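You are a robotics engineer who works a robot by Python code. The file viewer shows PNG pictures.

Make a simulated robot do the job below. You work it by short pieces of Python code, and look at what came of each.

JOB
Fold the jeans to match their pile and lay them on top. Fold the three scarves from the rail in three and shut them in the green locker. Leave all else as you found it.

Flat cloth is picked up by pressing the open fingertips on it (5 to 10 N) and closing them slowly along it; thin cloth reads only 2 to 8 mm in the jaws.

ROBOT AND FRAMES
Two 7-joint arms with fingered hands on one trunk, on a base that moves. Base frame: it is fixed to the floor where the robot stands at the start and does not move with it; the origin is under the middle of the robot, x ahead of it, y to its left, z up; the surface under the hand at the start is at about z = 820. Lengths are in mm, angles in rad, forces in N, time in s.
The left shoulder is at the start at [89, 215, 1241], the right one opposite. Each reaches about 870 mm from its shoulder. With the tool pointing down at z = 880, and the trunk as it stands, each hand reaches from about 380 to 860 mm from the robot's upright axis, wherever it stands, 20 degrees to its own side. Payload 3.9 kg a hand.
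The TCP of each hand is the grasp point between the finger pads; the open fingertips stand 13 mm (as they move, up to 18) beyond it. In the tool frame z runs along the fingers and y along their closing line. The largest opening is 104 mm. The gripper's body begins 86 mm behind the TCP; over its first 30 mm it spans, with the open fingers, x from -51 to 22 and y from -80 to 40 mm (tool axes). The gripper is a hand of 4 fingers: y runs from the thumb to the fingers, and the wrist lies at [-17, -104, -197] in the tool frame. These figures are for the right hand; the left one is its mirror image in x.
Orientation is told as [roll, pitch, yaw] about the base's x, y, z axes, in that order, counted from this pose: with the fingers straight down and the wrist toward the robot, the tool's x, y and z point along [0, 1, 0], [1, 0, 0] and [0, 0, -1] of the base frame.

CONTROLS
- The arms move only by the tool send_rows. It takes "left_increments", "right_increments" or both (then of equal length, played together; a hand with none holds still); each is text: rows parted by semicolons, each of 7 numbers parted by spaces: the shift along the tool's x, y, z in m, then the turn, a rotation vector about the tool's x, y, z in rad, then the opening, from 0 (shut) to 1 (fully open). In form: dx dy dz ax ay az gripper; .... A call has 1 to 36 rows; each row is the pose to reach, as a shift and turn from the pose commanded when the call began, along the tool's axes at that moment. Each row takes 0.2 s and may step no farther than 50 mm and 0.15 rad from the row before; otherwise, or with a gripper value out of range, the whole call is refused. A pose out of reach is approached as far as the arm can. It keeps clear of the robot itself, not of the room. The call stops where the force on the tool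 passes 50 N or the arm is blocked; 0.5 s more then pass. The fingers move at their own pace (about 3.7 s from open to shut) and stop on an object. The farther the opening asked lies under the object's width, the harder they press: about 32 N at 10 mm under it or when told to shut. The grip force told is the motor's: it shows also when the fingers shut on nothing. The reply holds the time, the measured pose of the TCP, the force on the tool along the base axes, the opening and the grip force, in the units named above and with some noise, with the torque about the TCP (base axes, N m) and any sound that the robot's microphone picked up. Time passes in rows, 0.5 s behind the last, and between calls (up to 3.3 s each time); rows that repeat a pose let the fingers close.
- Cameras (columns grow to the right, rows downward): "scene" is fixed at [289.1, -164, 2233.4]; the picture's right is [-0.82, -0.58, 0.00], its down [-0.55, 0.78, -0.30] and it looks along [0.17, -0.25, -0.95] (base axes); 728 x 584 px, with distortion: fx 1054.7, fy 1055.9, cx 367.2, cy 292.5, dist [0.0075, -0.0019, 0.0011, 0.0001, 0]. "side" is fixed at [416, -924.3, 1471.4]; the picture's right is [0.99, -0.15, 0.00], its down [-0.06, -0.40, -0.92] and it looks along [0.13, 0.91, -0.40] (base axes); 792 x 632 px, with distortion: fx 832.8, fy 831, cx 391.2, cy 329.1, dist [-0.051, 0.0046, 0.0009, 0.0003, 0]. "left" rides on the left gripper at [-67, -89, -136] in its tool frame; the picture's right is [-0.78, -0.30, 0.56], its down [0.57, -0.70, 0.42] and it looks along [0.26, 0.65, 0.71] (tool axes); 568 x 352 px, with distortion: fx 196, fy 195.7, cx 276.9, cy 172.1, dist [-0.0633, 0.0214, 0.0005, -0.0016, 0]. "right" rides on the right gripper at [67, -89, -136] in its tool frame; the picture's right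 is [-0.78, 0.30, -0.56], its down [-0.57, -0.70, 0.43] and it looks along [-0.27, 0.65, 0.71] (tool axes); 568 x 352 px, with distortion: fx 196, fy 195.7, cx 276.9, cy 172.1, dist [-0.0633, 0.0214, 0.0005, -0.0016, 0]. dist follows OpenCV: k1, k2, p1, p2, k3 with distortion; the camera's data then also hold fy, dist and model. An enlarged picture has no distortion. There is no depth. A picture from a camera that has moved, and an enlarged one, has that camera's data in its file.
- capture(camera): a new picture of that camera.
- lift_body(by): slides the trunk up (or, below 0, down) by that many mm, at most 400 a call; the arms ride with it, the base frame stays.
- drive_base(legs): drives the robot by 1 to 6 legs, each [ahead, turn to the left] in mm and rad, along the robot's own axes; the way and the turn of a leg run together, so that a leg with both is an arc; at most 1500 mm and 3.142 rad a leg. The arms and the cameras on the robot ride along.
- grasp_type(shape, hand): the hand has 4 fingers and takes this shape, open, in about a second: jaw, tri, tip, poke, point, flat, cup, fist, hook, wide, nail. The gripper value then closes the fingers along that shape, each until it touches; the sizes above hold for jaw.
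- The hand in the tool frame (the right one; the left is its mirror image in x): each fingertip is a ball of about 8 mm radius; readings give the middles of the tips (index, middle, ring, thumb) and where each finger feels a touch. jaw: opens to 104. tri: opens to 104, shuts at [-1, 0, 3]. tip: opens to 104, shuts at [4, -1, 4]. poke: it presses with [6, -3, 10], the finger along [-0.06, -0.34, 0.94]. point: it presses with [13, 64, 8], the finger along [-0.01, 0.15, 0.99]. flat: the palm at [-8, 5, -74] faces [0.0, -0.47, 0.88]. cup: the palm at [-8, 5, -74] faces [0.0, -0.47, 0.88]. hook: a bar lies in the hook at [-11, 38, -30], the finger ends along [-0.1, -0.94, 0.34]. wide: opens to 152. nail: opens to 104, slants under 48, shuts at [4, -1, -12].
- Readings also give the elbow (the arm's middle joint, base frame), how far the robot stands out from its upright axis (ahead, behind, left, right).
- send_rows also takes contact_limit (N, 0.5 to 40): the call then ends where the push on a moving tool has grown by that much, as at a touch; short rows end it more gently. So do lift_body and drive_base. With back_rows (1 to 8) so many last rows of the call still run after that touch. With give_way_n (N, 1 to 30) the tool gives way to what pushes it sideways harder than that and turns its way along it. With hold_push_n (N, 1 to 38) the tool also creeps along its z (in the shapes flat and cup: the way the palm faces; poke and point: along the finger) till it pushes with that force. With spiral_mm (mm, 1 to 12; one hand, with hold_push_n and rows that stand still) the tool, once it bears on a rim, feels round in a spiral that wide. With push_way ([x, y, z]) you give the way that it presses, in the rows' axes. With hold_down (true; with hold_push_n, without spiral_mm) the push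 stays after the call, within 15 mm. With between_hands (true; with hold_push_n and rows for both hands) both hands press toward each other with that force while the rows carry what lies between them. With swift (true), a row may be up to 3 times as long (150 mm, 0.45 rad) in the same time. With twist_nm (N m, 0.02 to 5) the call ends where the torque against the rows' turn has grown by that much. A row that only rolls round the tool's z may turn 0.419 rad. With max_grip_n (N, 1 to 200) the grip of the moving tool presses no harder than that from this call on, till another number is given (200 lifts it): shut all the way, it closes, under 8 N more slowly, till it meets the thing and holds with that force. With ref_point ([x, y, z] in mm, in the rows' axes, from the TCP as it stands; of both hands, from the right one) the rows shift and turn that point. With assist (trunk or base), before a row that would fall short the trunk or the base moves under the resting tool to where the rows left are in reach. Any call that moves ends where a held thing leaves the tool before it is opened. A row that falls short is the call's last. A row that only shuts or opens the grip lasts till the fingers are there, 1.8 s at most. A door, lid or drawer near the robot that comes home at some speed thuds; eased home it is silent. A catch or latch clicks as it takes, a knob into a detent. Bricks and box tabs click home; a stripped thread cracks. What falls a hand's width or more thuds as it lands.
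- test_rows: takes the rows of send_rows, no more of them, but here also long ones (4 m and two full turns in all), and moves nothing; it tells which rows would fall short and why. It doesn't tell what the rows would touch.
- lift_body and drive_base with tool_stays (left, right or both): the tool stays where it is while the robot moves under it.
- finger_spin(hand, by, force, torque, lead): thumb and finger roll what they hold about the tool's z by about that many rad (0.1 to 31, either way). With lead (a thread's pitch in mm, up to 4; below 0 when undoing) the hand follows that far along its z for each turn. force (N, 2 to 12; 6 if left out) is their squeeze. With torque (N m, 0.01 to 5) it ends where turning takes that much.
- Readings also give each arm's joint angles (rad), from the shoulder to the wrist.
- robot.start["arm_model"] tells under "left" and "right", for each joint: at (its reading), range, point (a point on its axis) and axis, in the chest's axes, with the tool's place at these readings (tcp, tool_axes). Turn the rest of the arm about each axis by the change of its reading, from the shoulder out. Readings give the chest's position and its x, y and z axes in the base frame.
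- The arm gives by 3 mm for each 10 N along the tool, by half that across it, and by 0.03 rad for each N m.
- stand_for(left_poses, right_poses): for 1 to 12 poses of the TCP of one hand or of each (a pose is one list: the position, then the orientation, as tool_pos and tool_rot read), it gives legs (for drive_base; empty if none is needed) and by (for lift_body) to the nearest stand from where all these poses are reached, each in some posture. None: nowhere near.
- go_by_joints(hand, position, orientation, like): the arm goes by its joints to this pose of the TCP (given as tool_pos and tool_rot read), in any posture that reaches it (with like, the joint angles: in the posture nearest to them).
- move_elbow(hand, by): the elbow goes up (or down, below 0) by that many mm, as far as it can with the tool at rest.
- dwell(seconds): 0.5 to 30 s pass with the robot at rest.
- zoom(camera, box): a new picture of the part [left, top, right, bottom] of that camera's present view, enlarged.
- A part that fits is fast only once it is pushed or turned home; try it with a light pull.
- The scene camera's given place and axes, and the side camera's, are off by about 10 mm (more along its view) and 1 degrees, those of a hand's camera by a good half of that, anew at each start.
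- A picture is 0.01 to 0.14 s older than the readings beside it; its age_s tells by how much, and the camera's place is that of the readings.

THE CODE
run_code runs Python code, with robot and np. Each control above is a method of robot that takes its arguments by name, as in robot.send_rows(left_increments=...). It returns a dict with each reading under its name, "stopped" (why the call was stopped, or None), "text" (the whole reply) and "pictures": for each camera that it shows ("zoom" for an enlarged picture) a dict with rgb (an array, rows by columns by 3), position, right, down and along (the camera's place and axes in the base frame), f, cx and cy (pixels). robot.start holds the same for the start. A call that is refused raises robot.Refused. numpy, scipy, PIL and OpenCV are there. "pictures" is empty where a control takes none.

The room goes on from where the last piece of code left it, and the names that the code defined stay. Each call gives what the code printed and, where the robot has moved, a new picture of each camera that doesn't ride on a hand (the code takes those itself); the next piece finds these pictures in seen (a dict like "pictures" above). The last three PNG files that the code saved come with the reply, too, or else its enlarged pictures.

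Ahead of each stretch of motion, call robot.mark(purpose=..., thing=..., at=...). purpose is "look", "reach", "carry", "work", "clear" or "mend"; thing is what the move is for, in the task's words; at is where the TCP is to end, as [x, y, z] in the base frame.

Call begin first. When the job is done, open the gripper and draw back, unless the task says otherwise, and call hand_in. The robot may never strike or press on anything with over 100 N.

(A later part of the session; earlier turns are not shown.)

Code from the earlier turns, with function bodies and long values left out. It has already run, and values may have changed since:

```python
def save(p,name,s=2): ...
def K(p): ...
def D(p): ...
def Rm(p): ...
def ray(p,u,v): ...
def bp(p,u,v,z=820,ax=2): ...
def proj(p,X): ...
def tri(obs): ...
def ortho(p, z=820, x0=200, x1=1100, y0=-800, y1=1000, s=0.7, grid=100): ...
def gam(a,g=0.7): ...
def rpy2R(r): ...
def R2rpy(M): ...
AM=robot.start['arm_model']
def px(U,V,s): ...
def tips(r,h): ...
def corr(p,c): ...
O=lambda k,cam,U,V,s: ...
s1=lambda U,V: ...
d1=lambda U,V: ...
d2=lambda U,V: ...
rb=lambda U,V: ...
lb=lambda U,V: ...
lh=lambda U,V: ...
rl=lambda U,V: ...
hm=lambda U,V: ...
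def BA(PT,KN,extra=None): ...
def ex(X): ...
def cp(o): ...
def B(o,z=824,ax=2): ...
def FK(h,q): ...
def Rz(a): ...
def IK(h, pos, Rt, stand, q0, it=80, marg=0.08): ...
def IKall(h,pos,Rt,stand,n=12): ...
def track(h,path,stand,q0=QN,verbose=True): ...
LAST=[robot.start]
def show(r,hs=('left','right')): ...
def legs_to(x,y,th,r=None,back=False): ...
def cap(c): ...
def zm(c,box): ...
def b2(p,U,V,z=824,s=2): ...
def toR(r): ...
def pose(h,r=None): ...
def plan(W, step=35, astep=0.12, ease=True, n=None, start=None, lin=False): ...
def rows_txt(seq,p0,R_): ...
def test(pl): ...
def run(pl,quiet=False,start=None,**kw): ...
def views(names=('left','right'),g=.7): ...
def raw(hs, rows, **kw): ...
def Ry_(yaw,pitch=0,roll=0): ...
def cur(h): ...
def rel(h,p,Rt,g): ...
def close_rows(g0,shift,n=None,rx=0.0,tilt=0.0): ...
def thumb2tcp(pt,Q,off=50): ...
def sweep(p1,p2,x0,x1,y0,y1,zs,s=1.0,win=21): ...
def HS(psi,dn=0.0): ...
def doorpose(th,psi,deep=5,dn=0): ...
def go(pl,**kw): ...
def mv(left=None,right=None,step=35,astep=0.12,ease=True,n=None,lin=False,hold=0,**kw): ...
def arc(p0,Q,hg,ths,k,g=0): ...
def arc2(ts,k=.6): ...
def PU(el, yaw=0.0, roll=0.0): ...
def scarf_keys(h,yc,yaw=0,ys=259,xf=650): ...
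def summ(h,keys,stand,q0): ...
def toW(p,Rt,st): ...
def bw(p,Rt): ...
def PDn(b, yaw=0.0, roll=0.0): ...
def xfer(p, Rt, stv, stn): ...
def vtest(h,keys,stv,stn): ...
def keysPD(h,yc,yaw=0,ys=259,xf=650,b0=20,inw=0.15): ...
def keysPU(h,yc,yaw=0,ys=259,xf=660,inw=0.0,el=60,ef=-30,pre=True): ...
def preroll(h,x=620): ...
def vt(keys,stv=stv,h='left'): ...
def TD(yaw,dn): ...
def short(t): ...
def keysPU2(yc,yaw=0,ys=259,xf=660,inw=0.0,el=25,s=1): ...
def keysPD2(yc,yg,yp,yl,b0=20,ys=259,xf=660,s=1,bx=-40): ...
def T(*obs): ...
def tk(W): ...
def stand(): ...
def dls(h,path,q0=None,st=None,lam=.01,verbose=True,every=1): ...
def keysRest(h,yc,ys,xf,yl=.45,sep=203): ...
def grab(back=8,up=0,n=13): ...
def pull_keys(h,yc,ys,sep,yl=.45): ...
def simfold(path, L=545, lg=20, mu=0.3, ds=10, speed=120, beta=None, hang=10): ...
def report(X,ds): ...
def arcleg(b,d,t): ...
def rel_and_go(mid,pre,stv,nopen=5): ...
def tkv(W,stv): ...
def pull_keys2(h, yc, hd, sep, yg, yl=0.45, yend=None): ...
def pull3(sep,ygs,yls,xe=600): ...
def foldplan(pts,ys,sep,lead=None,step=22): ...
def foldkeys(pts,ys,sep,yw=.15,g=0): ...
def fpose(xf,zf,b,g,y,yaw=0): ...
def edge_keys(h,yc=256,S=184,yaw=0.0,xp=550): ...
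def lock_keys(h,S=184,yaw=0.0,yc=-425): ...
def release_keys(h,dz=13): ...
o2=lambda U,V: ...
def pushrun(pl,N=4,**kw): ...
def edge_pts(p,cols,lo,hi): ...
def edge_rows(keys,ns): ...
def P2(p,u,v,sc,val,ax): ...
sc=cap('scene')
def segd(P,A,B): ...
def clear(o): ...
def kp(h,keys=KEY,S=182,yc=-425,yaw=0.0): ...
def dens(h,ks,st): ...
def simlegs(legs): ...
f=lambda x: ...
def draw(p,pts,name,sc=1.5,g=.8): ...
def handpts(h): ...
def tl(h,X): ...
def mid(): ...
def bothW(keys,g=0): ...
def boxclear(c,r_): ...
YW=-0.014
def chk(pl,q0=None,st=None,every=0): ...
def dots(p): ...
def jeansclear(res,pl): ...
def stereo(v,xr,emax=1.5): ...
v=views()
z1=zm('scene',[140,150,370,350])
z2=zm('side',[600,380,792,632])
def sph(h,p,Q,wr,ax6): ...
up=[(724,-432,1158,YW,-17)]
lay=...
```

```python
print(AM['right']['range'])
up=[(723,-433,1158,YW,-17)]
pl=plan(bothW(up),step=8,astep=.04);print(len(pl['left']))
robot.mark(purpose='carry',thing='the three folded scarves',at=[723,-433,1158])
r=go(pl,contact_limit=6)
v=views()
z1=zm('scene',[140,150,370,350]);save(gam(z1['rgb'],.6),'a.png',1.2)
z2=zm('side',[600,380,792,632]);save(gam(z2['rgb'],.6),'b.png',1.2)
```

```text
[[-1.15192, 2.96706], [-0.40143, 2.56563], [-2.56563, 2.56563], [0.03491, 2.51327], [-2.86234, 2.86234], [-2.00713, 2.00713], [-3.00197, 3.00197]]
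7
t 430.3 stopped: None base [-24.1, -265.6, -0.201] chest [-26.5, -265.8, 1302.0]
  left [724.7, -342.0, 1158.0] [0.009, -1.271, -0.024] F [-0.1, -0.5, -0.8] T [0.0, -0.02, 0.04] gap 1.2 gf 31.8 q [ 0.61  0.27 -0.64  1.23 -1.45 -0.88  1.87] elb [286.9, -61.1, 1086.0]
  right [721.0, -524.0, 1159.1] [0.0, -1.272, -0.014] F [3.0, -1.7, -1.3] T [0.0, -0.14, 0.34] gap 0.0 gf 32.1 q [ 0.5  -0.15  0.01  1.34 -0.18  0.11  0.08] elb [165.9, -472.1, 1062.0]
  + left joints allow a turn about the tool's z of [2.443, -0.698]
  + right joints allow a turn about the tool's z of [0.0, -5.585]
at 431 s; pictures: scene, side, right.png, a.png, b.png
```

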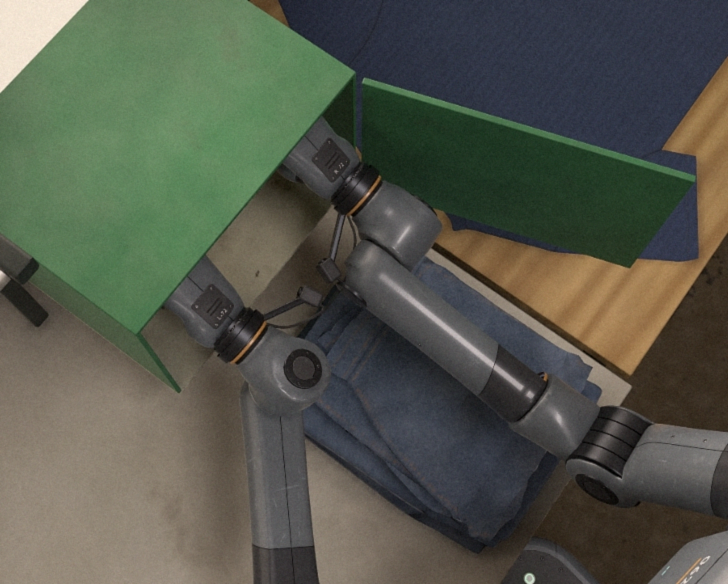

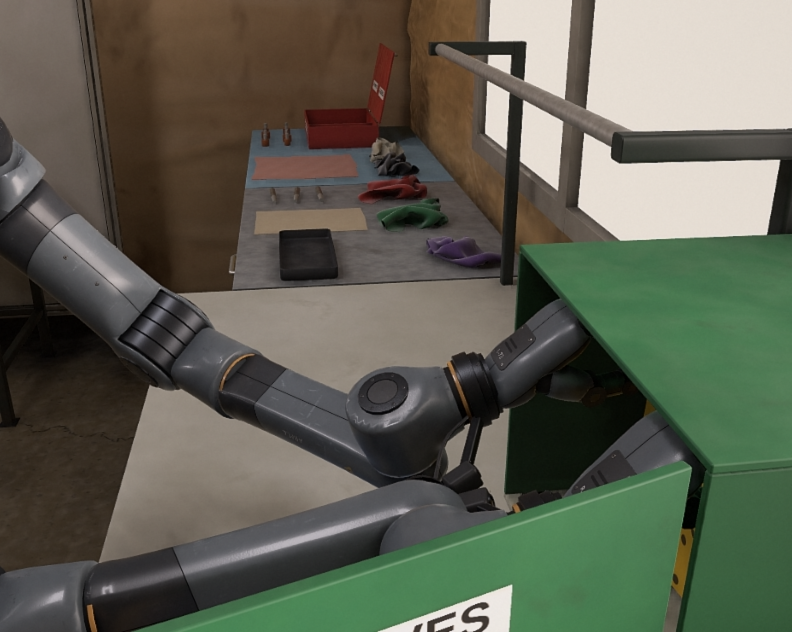

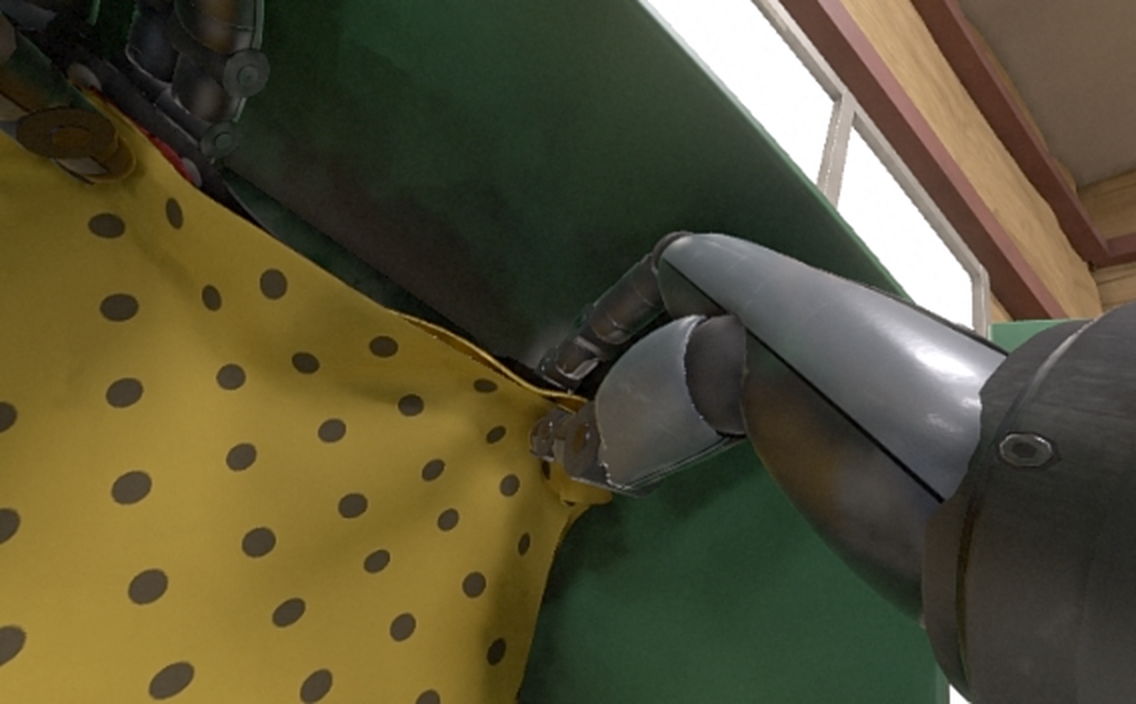

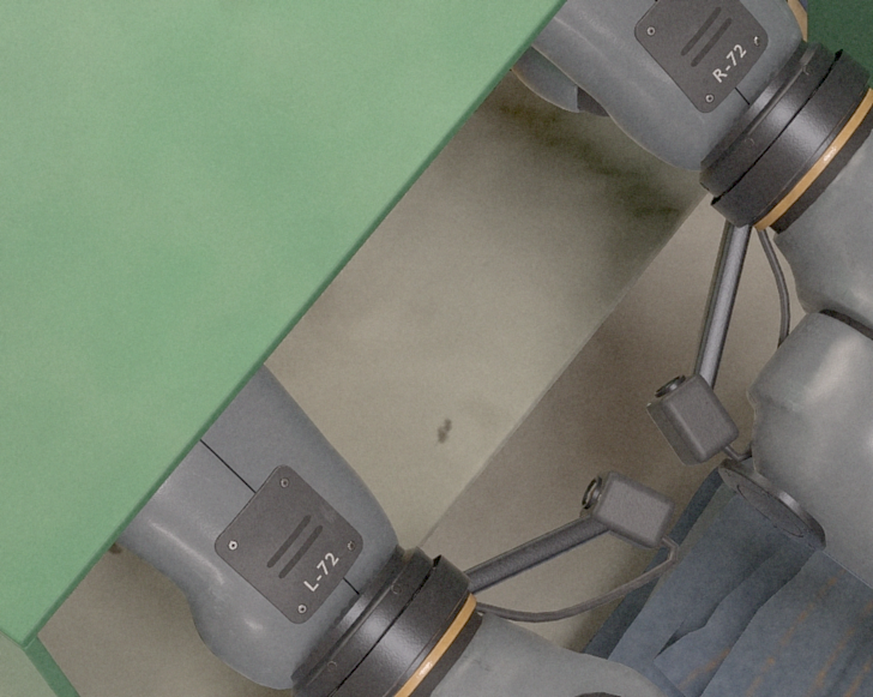

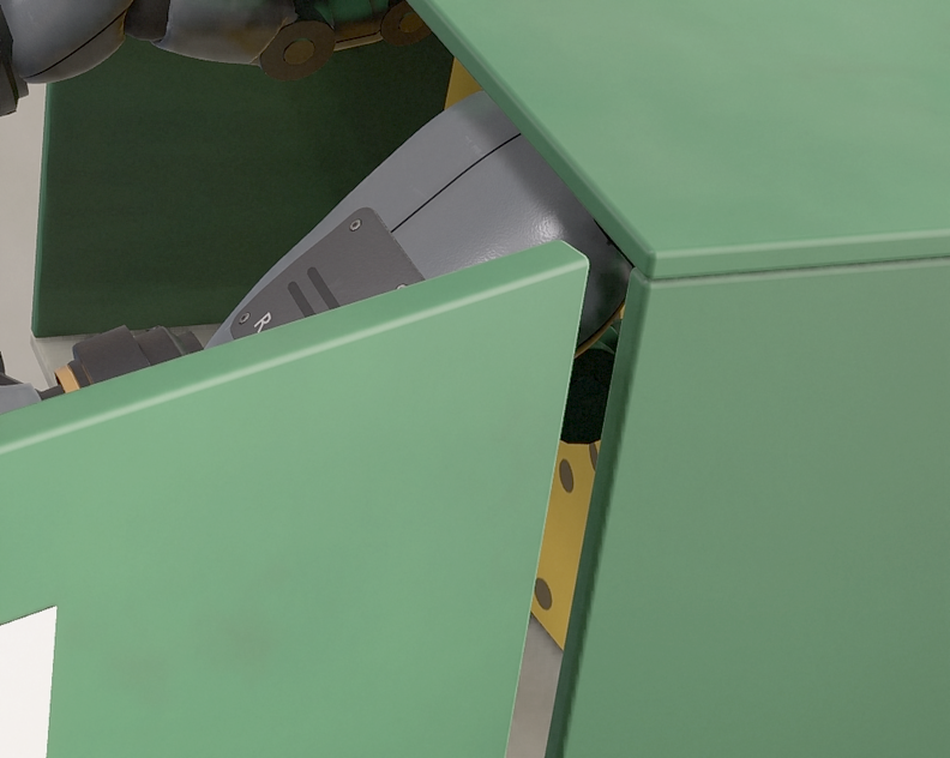

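```python
lay=[(755,-436,1159,YW,-17),(781,-438,1159,YW,-17),(767,-437,1157,YW,-18.5),(757,-436,1144,YW,-22),(760,-434,1116,YW,-30),(757,-432,1086,YW,-36)]
pl=plan(bothW(lay),step=9,astep=.045);print(len(pl['left']));res=chk(pl,every=3);jeansclear(res,pl)
t=test(pl)
```

```text
18
     [ 729. -342. 1158.] [ 0.62  0.27 -0.64  1.22 -1.45 -0.88  1.88] elb [ 290.  -62. 1088.] fork dir [ 0.33  0.3  -0.9 ]
     [ 755. -345. 1159.] [ 0.7   0.26 -0.64  1.09 -1.46 -0.86  1.96] elb [ 306.  -73. 1102.] fork dir [ 0.32  0.37 -0.87]
     [ 782. -347. 1159.] [ 0.79  0.25 -0.64  0.94 -1.48 -0.84  2.05] elb [ 321.  -86. 1120.] fork dir [ 0.31  0.46 -0.83]
     [ 759. -346. 1148.] [ 0.69  0.24 -0.61  1.09 -1.4  -0.82  1.88] elb [ 303.  -78. 1100.] fork dir [ 0.27  0.3  -0.91]
     [ 761. -344. 1122.] [ 0.66  0.2  -0.57  1.11 -1.27 -0.78  1.74] elb [ 295.  -85. 1093.] fork dir [ 0.15  0.17 -0.97]
     [ 760. -342. 1095.] [ 0.64  0.17 -0.54  1.11 -1.17 -0.76  1.64] elb [ 288.  -91. 1087.] fork dir [ 0.05  0.06 -1.  ]
left {'L': (10, 'fork', 782), 'floor': (48, 'fork', 782), 'roof': (5, 'kn', 775)} door/jeans/edges (229, 134, 49) e0
     [ 725. -524. 1159.] [ 0.52 -0.16  0.02  1.31 -0.18  0.12  0.07] elb [ 170. -472. 1065.] fork dir [ 0.04  1.   -0.07]
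     [ 752. -527. 1159.] [ 0.62 -0.15  0.07  1.16 -0.15  0.17  0.04] elb [ 194. -475. 1083.] fork dir [ 0.03  1.   -0.04]
     [ 780. -529. 1159.] [ 0.74 -0.13  0.12  0.99 -0.11  0.23  0.01] elb [ 220. -479. 1106.] fork dir [ 0.02  1.   -0.01]
     [ 757. -527. 1148.] [ 0.63 -0.15  0.07  1.16 -0.16  0.09  0.05] elb [ 197. -476. 1085.] fork dir [ 0.03  1.   -0.05]
     [ 758. -525. 1122.] [ 0.63 -0.14  0.06  1.16 -0.17 -0.04  0.07] elb [ 197. -476. 1085.] fork dir [ 0.02  1.   -0.07]
     [ 757. -523. 1095.] [ 0.63 -0.14  0.05  1.15 -0.17 -0.13  0.08] elb [ 196. -477. 1084.] fork dir [ 0.02  1.   -0.08]
right {'R': (17, 'ring', 779), 'roof': (5, 'kn', 725), 'door': (22, 'wrtop', 779)} door/jeans/edges (21, 83, 33) e0
left fork-jeans 83
right fork-jeans 149
TEST 18 every row is in reach
left fingertips at the last pose, as now bent (base frame): [[768.0, -350.0, 1093.0], [770.0, -331.0, 1093.0], [757.0, -313.0, 1089.0], [755.0, -340.0, 1081.0]]
right fingertips at the last pose, as now bent (base frame): [[766.0, -515.0, 1091.0], [768.0, -534.0, 1093.0], [760.0, -552.0, 1092.0], [754.0, -524.0, 1079.0]]
at 431 s; pictures: scene, side
```

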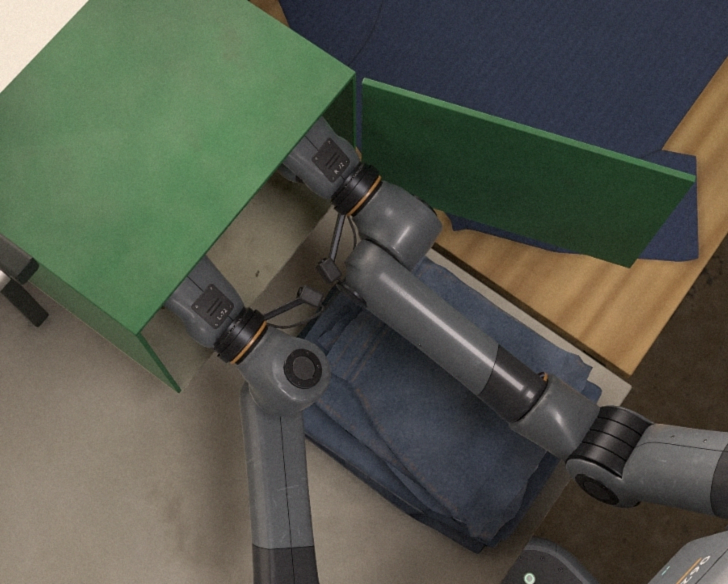

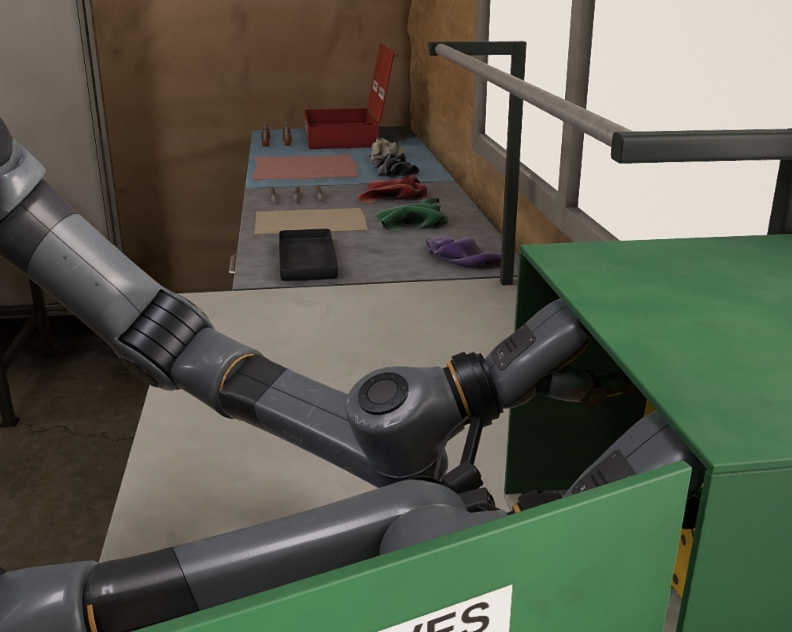

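```python
robot.mark(purpose='carry',thing='the three folded scarves',at=[757,-432,1086])
r=go(pl,contact_limit=8)
v=views(g=.6)
stereo(v,(700,880))
```

```text
t 437.3 stopped: None base [-24.1, -265.6, -0.201] chest [-26.8, -266.0, 1302.4]
  left [757.3, -342.1, 1086.5] [0.003, -0.946, -0.021] F [0.1, -0.6, -0.4] T [0.03, -0.02, 0.07] gap 1.2 gf 32.5 q [ 0.68  0.24 -0.67  1.12 -1.03 -0.82  1.66] elb [297.9, -74.9, 1096.9]
  right [755.3, -522.8, 1086.1] [0.0, -0.944, -0.014] F [1.6, -1.3, -0.4] T [0.06, 0.01, 0.24] gap 0.0 gf 32.2 q [ 0.62 -0.13  0.04  1.15 -0.21 -0.15  0.13] elb [193.8, -480.0, 1082.2]
  + left joints allow a turn about the tool's z of [3.316, -0.698]
  + right joints allow a turn about the tool's z of [0.0, -2.443]
(1007, 105) [(1.0, [740.0, -510.0, 1085.0], (539, 418))]
(966, 139) [(0.5, [715.0, -481.0, 1084.0], (484, 393))]
(1049, 285) [(0.2, [785.0, -521.0, 1018.0], (455, 522))]
(1068, 371) [(0.5, [774.0, -502.0, 994.0], (389, 562))]
(944, 373) [(0.0, [782.0, -476.0, 1009.0], (361, 498))]
(759, 425) [(0.1, [780.0, -407.0, 1029.0], (237, 381))]
(845, 440) [(0.1, [776.0, -431.0, 1008.0], (256, 457))]
(951, 450) [(0.4, [764.0, -455.0, 992.0], (280, 531))]
(601, 452) [(0.9, [788.0, -340.0, 1054.0], (120, 229))]
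(840, 514) [(0.2, [755.0, -411.0, 996.0], (151, 480))]
(966, 527) [(0.5, [737.0, -437.0, 987.0], (180, 566))]
at 438 s; pictures: scene, side, left.png, right.png
```

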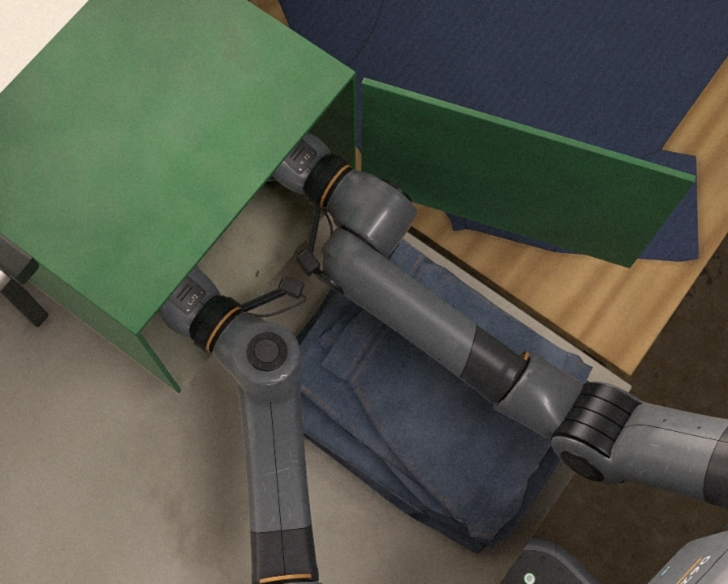

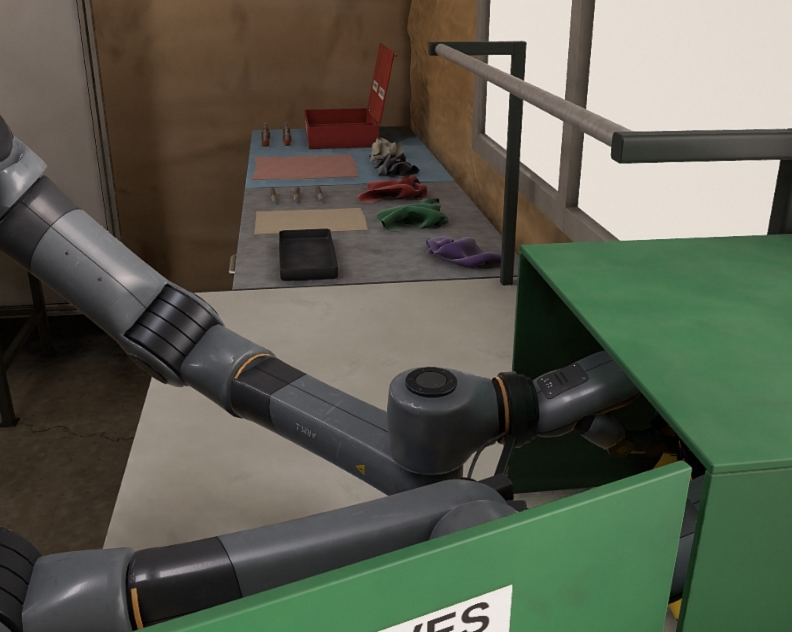

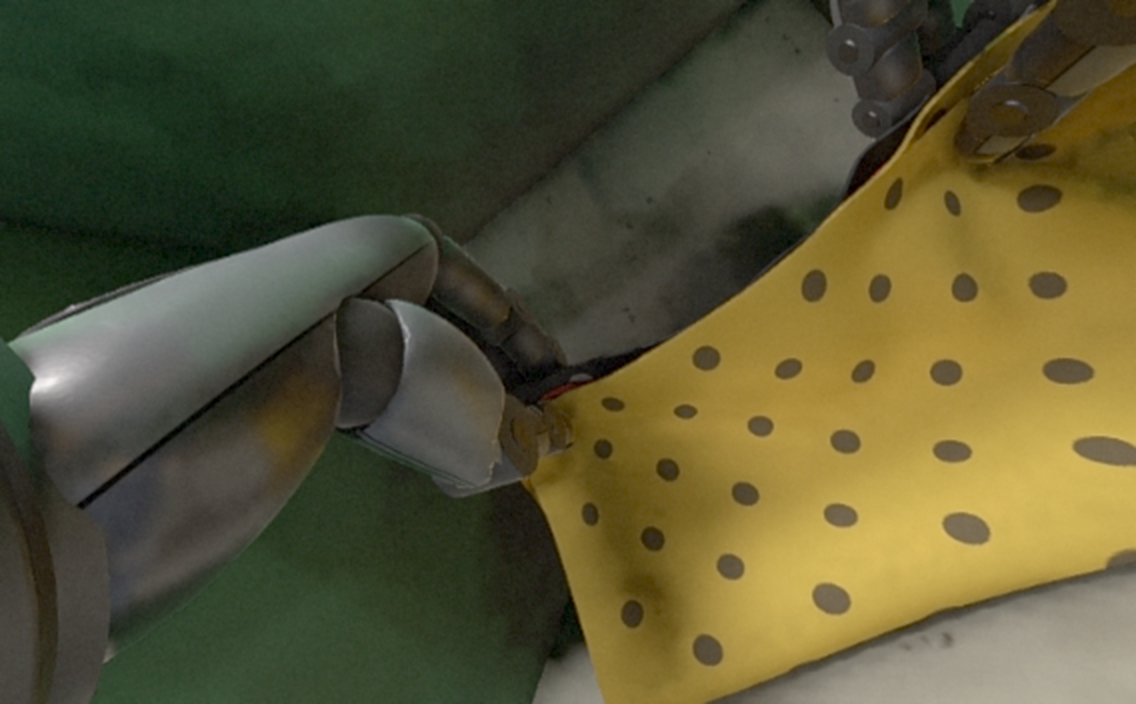

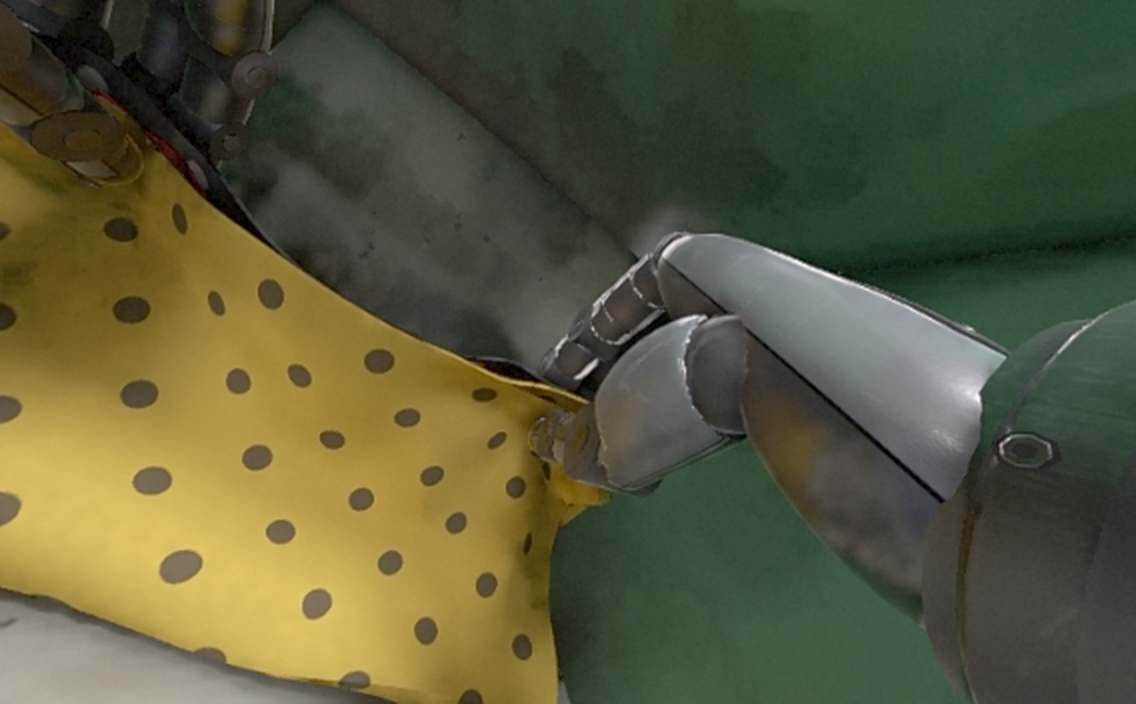

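```python
up=[(765,-435,1120,YW,-29),(776,-438,1148,YW,-21),(783,-439,1160.5,YW,-16.5)]
lay=[(764,-437,1152,YW,-20),(734,-434,1123,YW,-28),(699,-432,1088,YW,-35),(660,-430,1050,YW,-42),(640,-429,1031,YW,-45)]
pl=plan(bothW(up+lay+[(606,-428,992,YW,-49),(560,-428,995,YW,-49)]),step=10,astep=.045);res=chk(pl);jeansclear(res,pl)
pl=plan(bothW(up),step=10,astep=.05);print(len(pl['left']))
robot.mark(purpose='mend',thing='the three folded scarves',at=[783,-439,1160])
r=go(pl,contact_limit=8)
v=views(g=.6)
```

```text
left {'L': (8, 'fork', 784), 'floor': (12, 'thumb', 616), 'roof': (4, 'kn', 784)} door/jeans/edges (227, 90, 48) e0
right {'R': (16, 'ring', 781), 'floor': (13, 'thumb', 614), 'roof': (4, 'kn', 781), 'door': (20, 'wrtop', 781)} door/jeans/edges (20, 57, 31) e0
left fork-jeans 39
right fork-jeans 96
10
t 441.4 stopped: None base [-24.1, -265.6, -0.201] chest [-26.5, -266.0, 1301.2]
  left [785.4, -347.8, 1160.0] [-0.016, -1.276, 0.007] F [-0.4, -0.4, -0.7] T [0.01, 0.02, 0.05] gap 1.2 gf 32.6 q [ 0.84  0.29 -0.76  0.92 -1.37 -0.9   2.07] elb [331.1, -81.1, 1132.1]
  right [782.1, -530.0, 1161.1] [0.0, -1.281, -0.016] F [2.7, -1.9, -1.0] T [-0.03, -0.08, 0.38] gap 0.0 gf 31.8 q [ 0.75 -0.12  0.11  1.   -0.06  0.23 -0.03] elb [222.0, -482.1, 1106.1]
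  + left joints allow a turn about the tool's z of [4.712, -0.698]
  + right joints allow a turn about the tool's z of [0.175, -5.76]
at 442 s; pictures: scene, side, left.png, right.png
```

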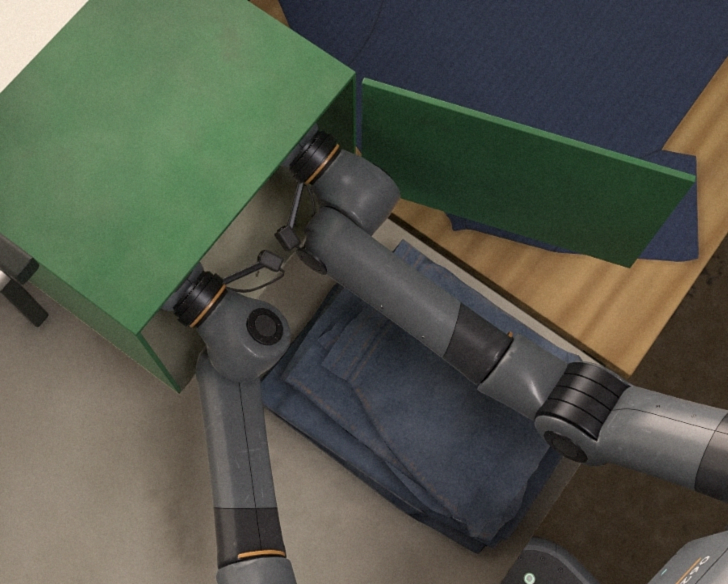

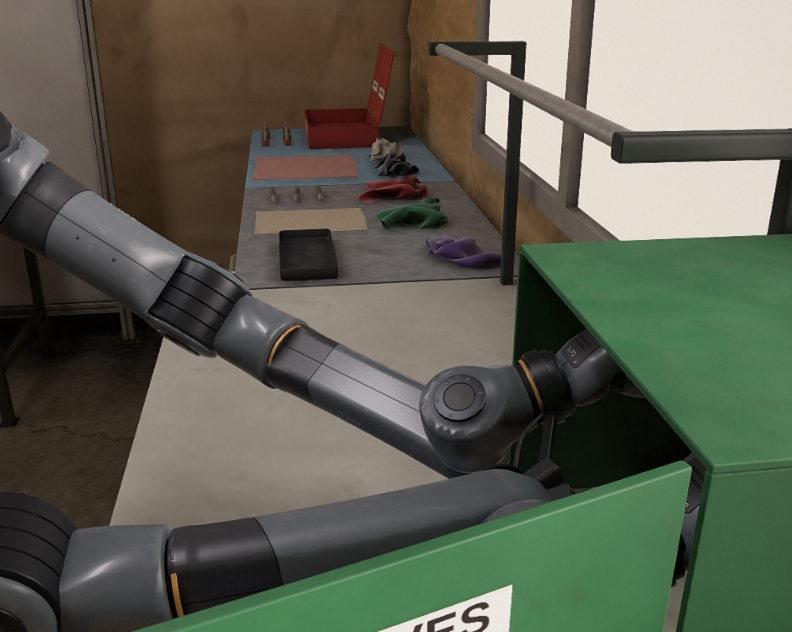

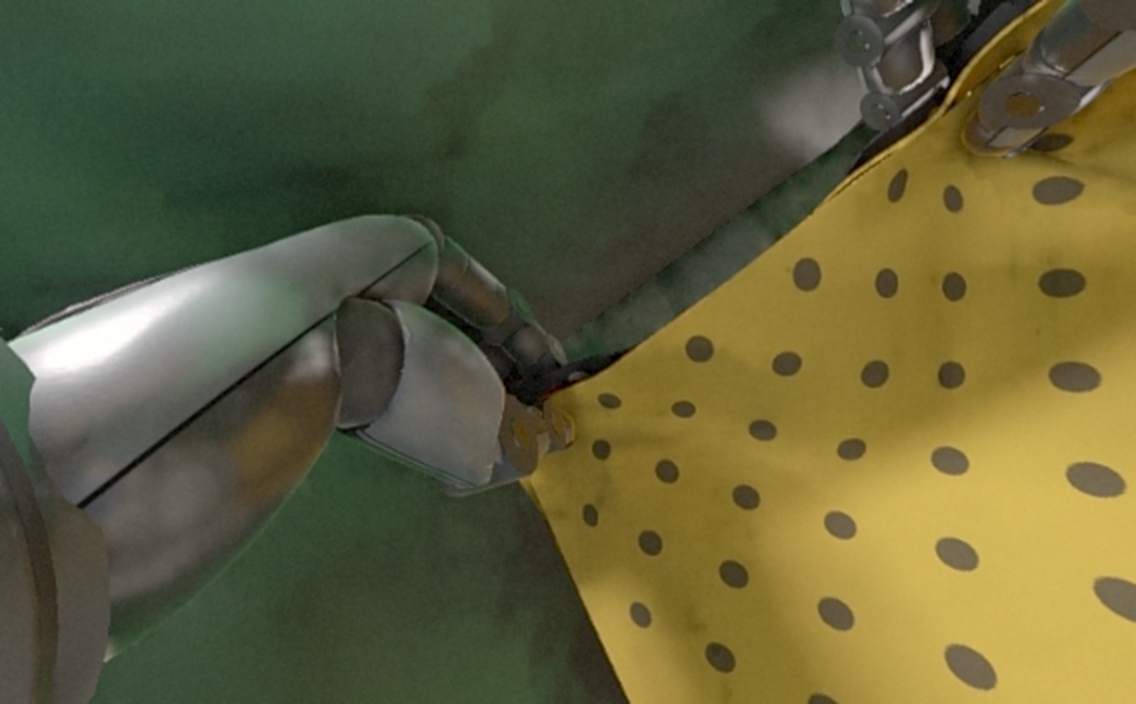

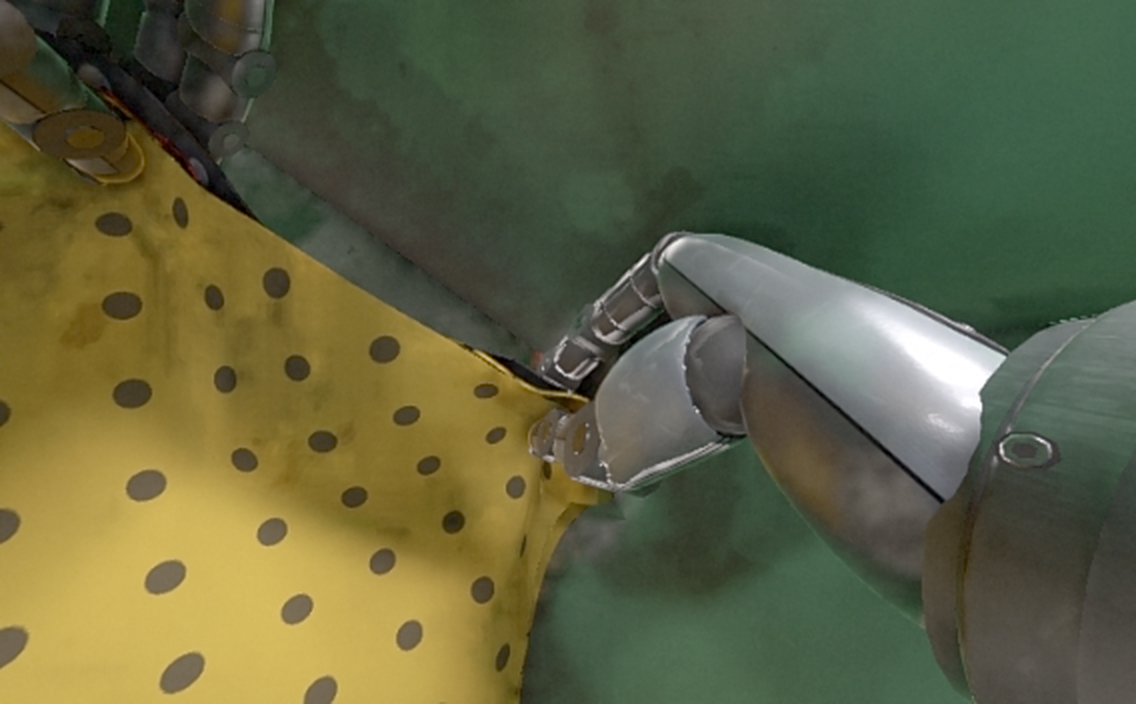

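```python
stereo(v,(760,860))
pl=plan(bothW(lay),step=11,astep=.05);print(len(pl['left']))
robot.mark(purpose='carry',thing='the three folded scarves',at=[640,-429,1031])
r=go(pl)
v=views(g=.6)
stereo(v,(600,800))
z1=zm('scene',[140,150,370,400]);save(gam(z1['rgb'],.6),'a.png',1.5)
```

```text
(1056, 189) [(0.2, [824.0, -545.0, 1134.0], (515, 486))]
(807, 273) [(0.3, [786.0, -455.0, 1149.0], (385, 348))]
(1075, 377) [(0.5, [826.0, -505.0, 1078.0], (381, 561))]
(550, 444) [(0.8, [821.0, -324.0, 1154.0], (82, 167))]
(949, 460) [(0.5, [826.0, -460.0, 1072.0], (271, 531))]
(1095, 479) [(0.8, [821.0, -484.0, 1053.0], (296, 608))]
(839, 524) [(0.3, [820.0, -416.0, 1070.0], (145, 485))]
(956, 553) [(0.6, [818.0, -440.0, 1049.0], (164, 576))]
20
t 446.7 stopped: None base [-24.1, -265.6, -0.201] chest [-27.0, -265.8, 1301.4]
  left [641.1, -337.1, 1030.8] [0.003, -0.792, -0.019] F [0.2, -0.4, -0.4] T [0.02, -0.08, 0.03] gap 1.2 gf 31.9 q [ 0.37  0.23 -0.72  1.52 -0.96 -0.99  1.41] elb [221.8, -48.0, 1042.8]
  right [638.4, -519.6, 1030.5] [-0.002, -0.787, -0.014] F [0.9, -0.7, 0.7] T [0.04, 0.12, 0.16] gap 0.0 gf 32.0 q [ 0.22  0.1  -0.3   1.61 -0.34 -0.39  0.5 ] elb [86.0, -533.1, 1025.9]
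  + left joints allow a turn about the tool's z of [5.585, -0.698]
  + right joints allow a turn about the tool's z of [0.175, -5.934]
(1109, 132) [(1.1, [698.0, -585.0, 980.0], (566, 501))]
(806, 276) [(0.0, [637.0, -444.0, 1018.0], (380, 349))]
(685, 412) [(0.1, [646.0, -381.0, 997.0], (203, 296))]
at 447 s; pictures: scene, side, left.png, right.png, a.png
```

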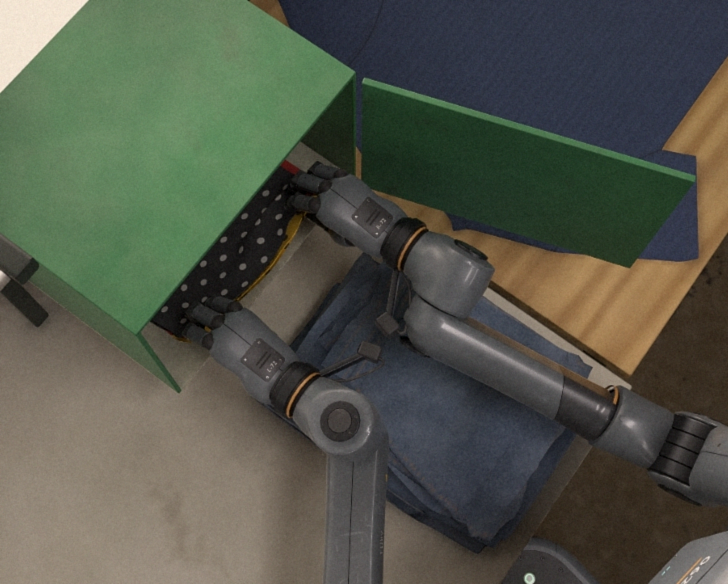

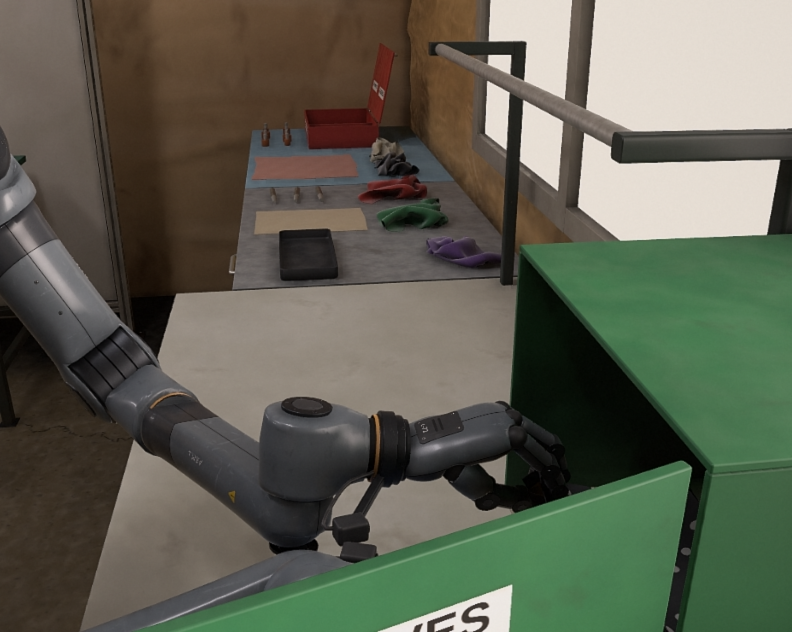

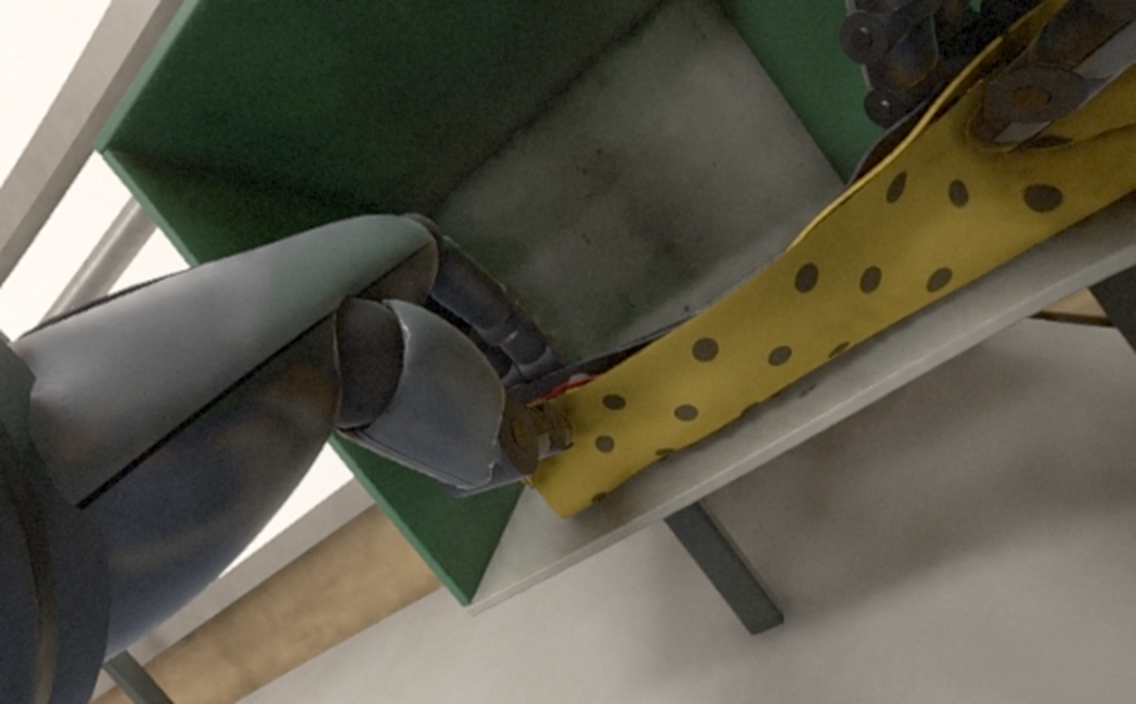

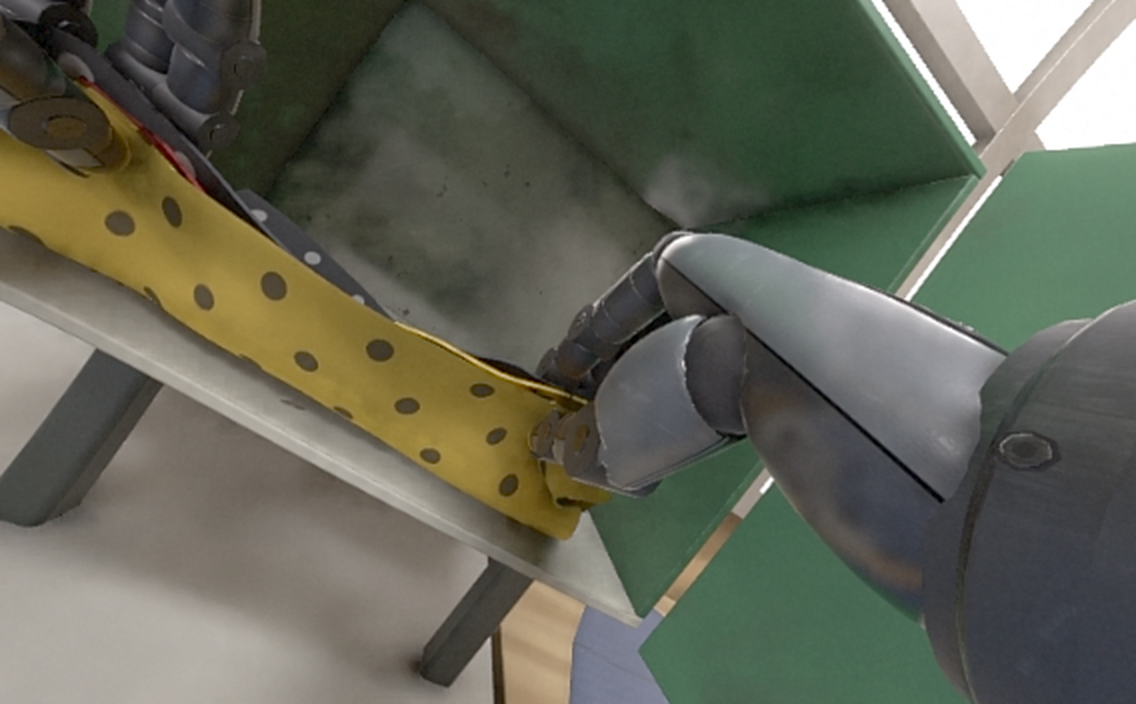

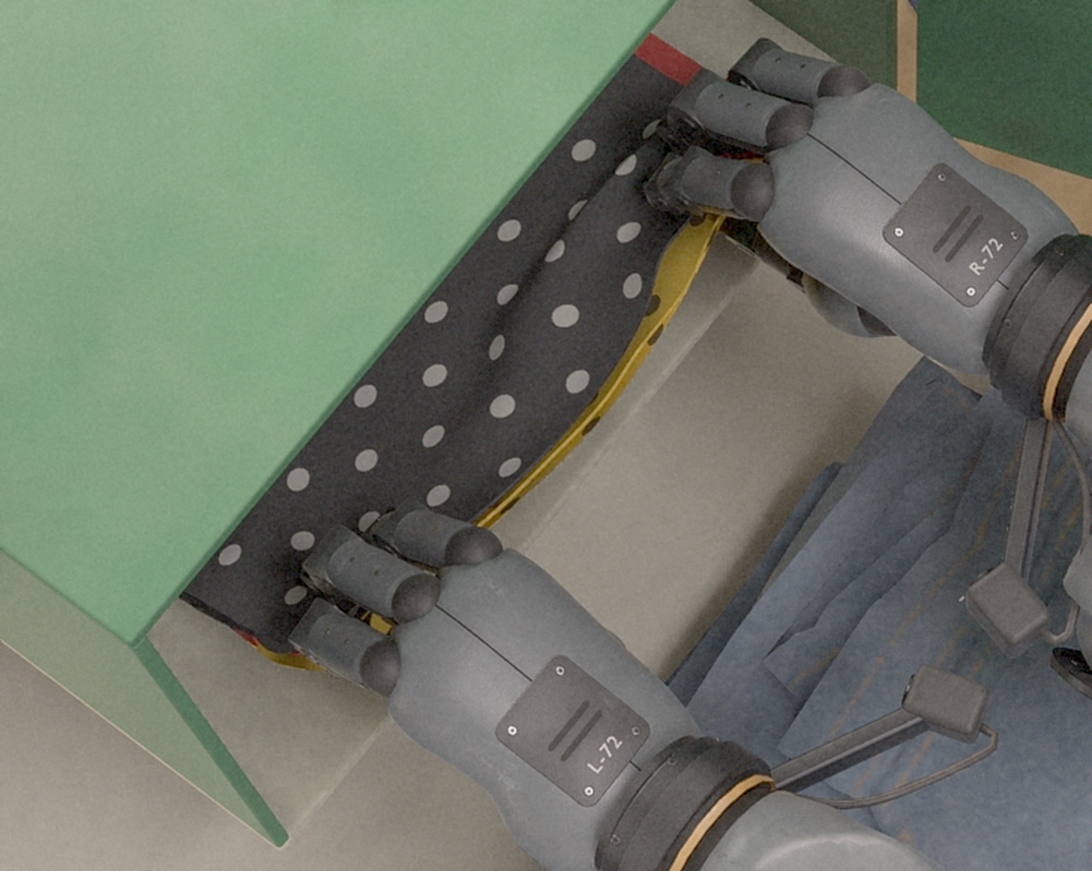

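```python
print('row3',T((v['left'],840,349,2),(v['right'],344,412,2)),T((v['left'],750,410,2),(v['right'],247,358,2)),T((v['left'],939,279,2),(v['right'],430,456,2)),T((v['left'],1043,198,2),(v['right'],508,485,2)))
print('row2',T((v['left'],779,355,2),(v['right'],305,361,2)),T((v['left'],870,279,2),(v['right'],407,405,2)))
print('row1',T((v['left'],705,349,2),(v['right'],274,286,2)),T((v['left'],897,187,2),(v['right'],482,390,2)))
print('floor stain',T((v['left'],808,390,2),(v['right'],293,404,2)),'scene',P2(z1,0,0,1.5,977,2)*0, bp(sc,257.5,274,977).round(1))
print('floor corners: L',P2(v['left'],470,605,2,974,2),'R',P2(v['right'],640,617,2,974,2))
for u,v_ in ((182,597),(637,52),(655,35)): print(P2(z1,u,v_,1.5,988,2))
print('fingertips',LAST[0]['left_fingertips'],LAST[0]['right_fingertips'])
```

```text
row3 (array([ 656.6, -445.4,  980. ]), [0.1, 0.1]) (array([ 652.7, -402.8,  980.5]), [0.6, 0.6]) (array([ 656.8, -487.9,  982.2]), [0.6, 0.6]) (array([ 662.2, -530.5,  986. ]), [0.4, 0.4])
row2 (array([ 644. , -423. ,  996.4]), [0.3, 0.3]) (array([ 649.2, -465.2, 1000.2]), [0.2, 0.2])
row1 (array([ 636. , -401.9, 1017.1]), [0.1, 0.1]) (array([ 647.2, -487.5, 1023.5]), [0.1, 0.1])
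floor stain (array([ 656. , -426.5,  972.3]), [0.2, 0.2]) scene [ 0. -0.  0.] [ 645.1 -422.1  977. ]
floor corners: L [ 636. -244.  974.] R [ 627. -615.  974.]
[ 711. -295.  988.]
[ 707. -555.  988.]
[ 706. -565.  988.]
fingertips [[-7.5, 10.6, 4.2], [10.9, 11.9, 4.3], [29.2, 0.4, -2.0], [1.3, -7.1, 0.9]] [[8.0, 9.9, 4.4], [-10.4, 12.6, 5.0], [-29.7, 7.1, 0.4], [-1.8, -6.4, 1.8]]
at 447 s; pictures: none, as the robot has not moved
```

```python
A=plan(bothW([(624,-429,1012,YW,-47),(613,-429,996,YW,-49)]),step=10,astep=.05,n=4)
st={h:A[h][-1][:2] for h in A}
Wb=bothW([(612,-429,996,YW,-49,.27),(611,-429,996,YW,-49,.27),(609,-429,996,YW,-49,.27),(605,-429,996,YW,-49,.27),(597,-429,996,YW,-49,.27),(585,-429,997,YW,-49,.27),(572,-429,1000,YW,-50,.27),(565,-429,1012,YW,-52,.27),
          (567,-429,1032,YW,-55,0),(580,-429,1050,YW,-58,0),(598,-429,1060,YW,-60,0),(610,-429,1062,YW,-60,0)])
pl={h:A[h]+Wb[h] for h in A}
nxt=bothW([(700,-429,1035,YW,-60),(715,-429,988,YW,-60),(782,-430,988,YW,-60),(775,-430,1040,YW,-58)])
pl2=plan(nxt,step=15,start={h:pl[h][-1][:2] for h in pl})
allp={h:pl[h]+pl2[h] for h in pl};res=chk(allp);jeansclear(res,allp)
t=test(pl)
if t['text'].startswith('every row'):
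    robot.mark(purpose='carry',thing='the three folded scarves',at=[613,-429,996])
    r=run({h:pl[h][:4] for h in pl})
    robot.mark(purpose='clear',thing='the three folded scarves',at=[610,-429,1062])
    r=run({h:pl[h][4:] for h in pl},start=st)
v=views(g=.6)
z1=zm('scene',[140,150,370,400]);save(gam(z1['rgb'],.6),'a.png',1.5)
```

```text
left {'L': (21, 'wrtop', 783), 'floor': (0, 'thumb', 719), 'roof': (36, 'wrtop', 776)} door/jeans/edges (233, 94, 26) e0
right {'R': (22, 'wrtop', 780), 'floor': (0, 'thumb', 717), 'roof': (42, 'wrtop', 773), 'door': (22, 'wrtop', 780)} door/jeans/edges (20, 60, 21) e0
left fork-jeans 44
right fork-jeans 80
TEST 16 every row is in reach
left fingertips at the last pose, as now bent (base frame): [[622.0, -347.0, 1064.0], [625.0, -328.0, 1064.0], [612.0, -310.0, 1064.0], [606.0, -336.0, 1058.0]]
right fingertips at the last pose, as now bent (base frame): [[621.0, -512.0, 1062.0], [622.0, -531.0, 1063.0], [615.0, -550.0, 1065.0], [605.0, -522.0, 1056.0]]
t 448.0 stopped: None base [-24.1, -265.7, -0.201] chest [-28.7, -265.3, 1301.8]
  left [612.9, -338.3, 999.3] [0.002, -0.721, -0.018] F [1.2, -0.3, 5.9] T [0.02, -0.12, 0.05] gap 1.2 gf 31.6 q [ 0.31  0.23 -0.76  1.55 -0.94 -1.02  1.4 ] elb [203.9, -44.0, 1035.2]
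  right [611.4, -519.0, 999.3] [0.004, -0.724, -0.011] F [1.9, -1.0, 4.7] T [0.03, 0.0, 0.15] gap 0.0 gf 32.2 q [ 0.16  0.21 -0.38  1.64 -0.38 -0.41  0.65] elb [63.0, -559.0, 1023.8]
  + left joints allow a turn about the tool's z of [5.585, -0.698]
  + right joints allow a turn about the tool's z of [0.175, -5.934]
t 451.6 stopped: None base [-24.1, -265.6, -0.201] chest [-27.1, -266.0, 1301.8]
  left [611.9, -338.3, 1062.2] [0.003, -0.522, -0.018] F [-0.1, -0.2, -0.1] T [0.04, -0.03, 0.03] gap 0.0 gf 18.6 q [ 0.45  0.25 -0.73  1.74 -0.52 -1.29  1.1 ] elb [244.9, -51.1, 1055.9]
  right [609.7, -519.4, 1061.7] [0.002, -0.527, -0.012] F [0.2, -0.5, -0.1] T [0.05, 0.01, 0.08] gap 0.0 gf 2.3 q [ 0.34  0.39 -0.44  1.83 -0.03 -0.88  0.57] elb [104.9, -610.9, 1054.1]
  + left joints allow a turn about the tool's z of [4.712, -0.524]
  + right joints allow a turn about the tool's z of [0.175, -4.189]
at 452 s; pictures: scene, side, left.png, right.png, a.png
```

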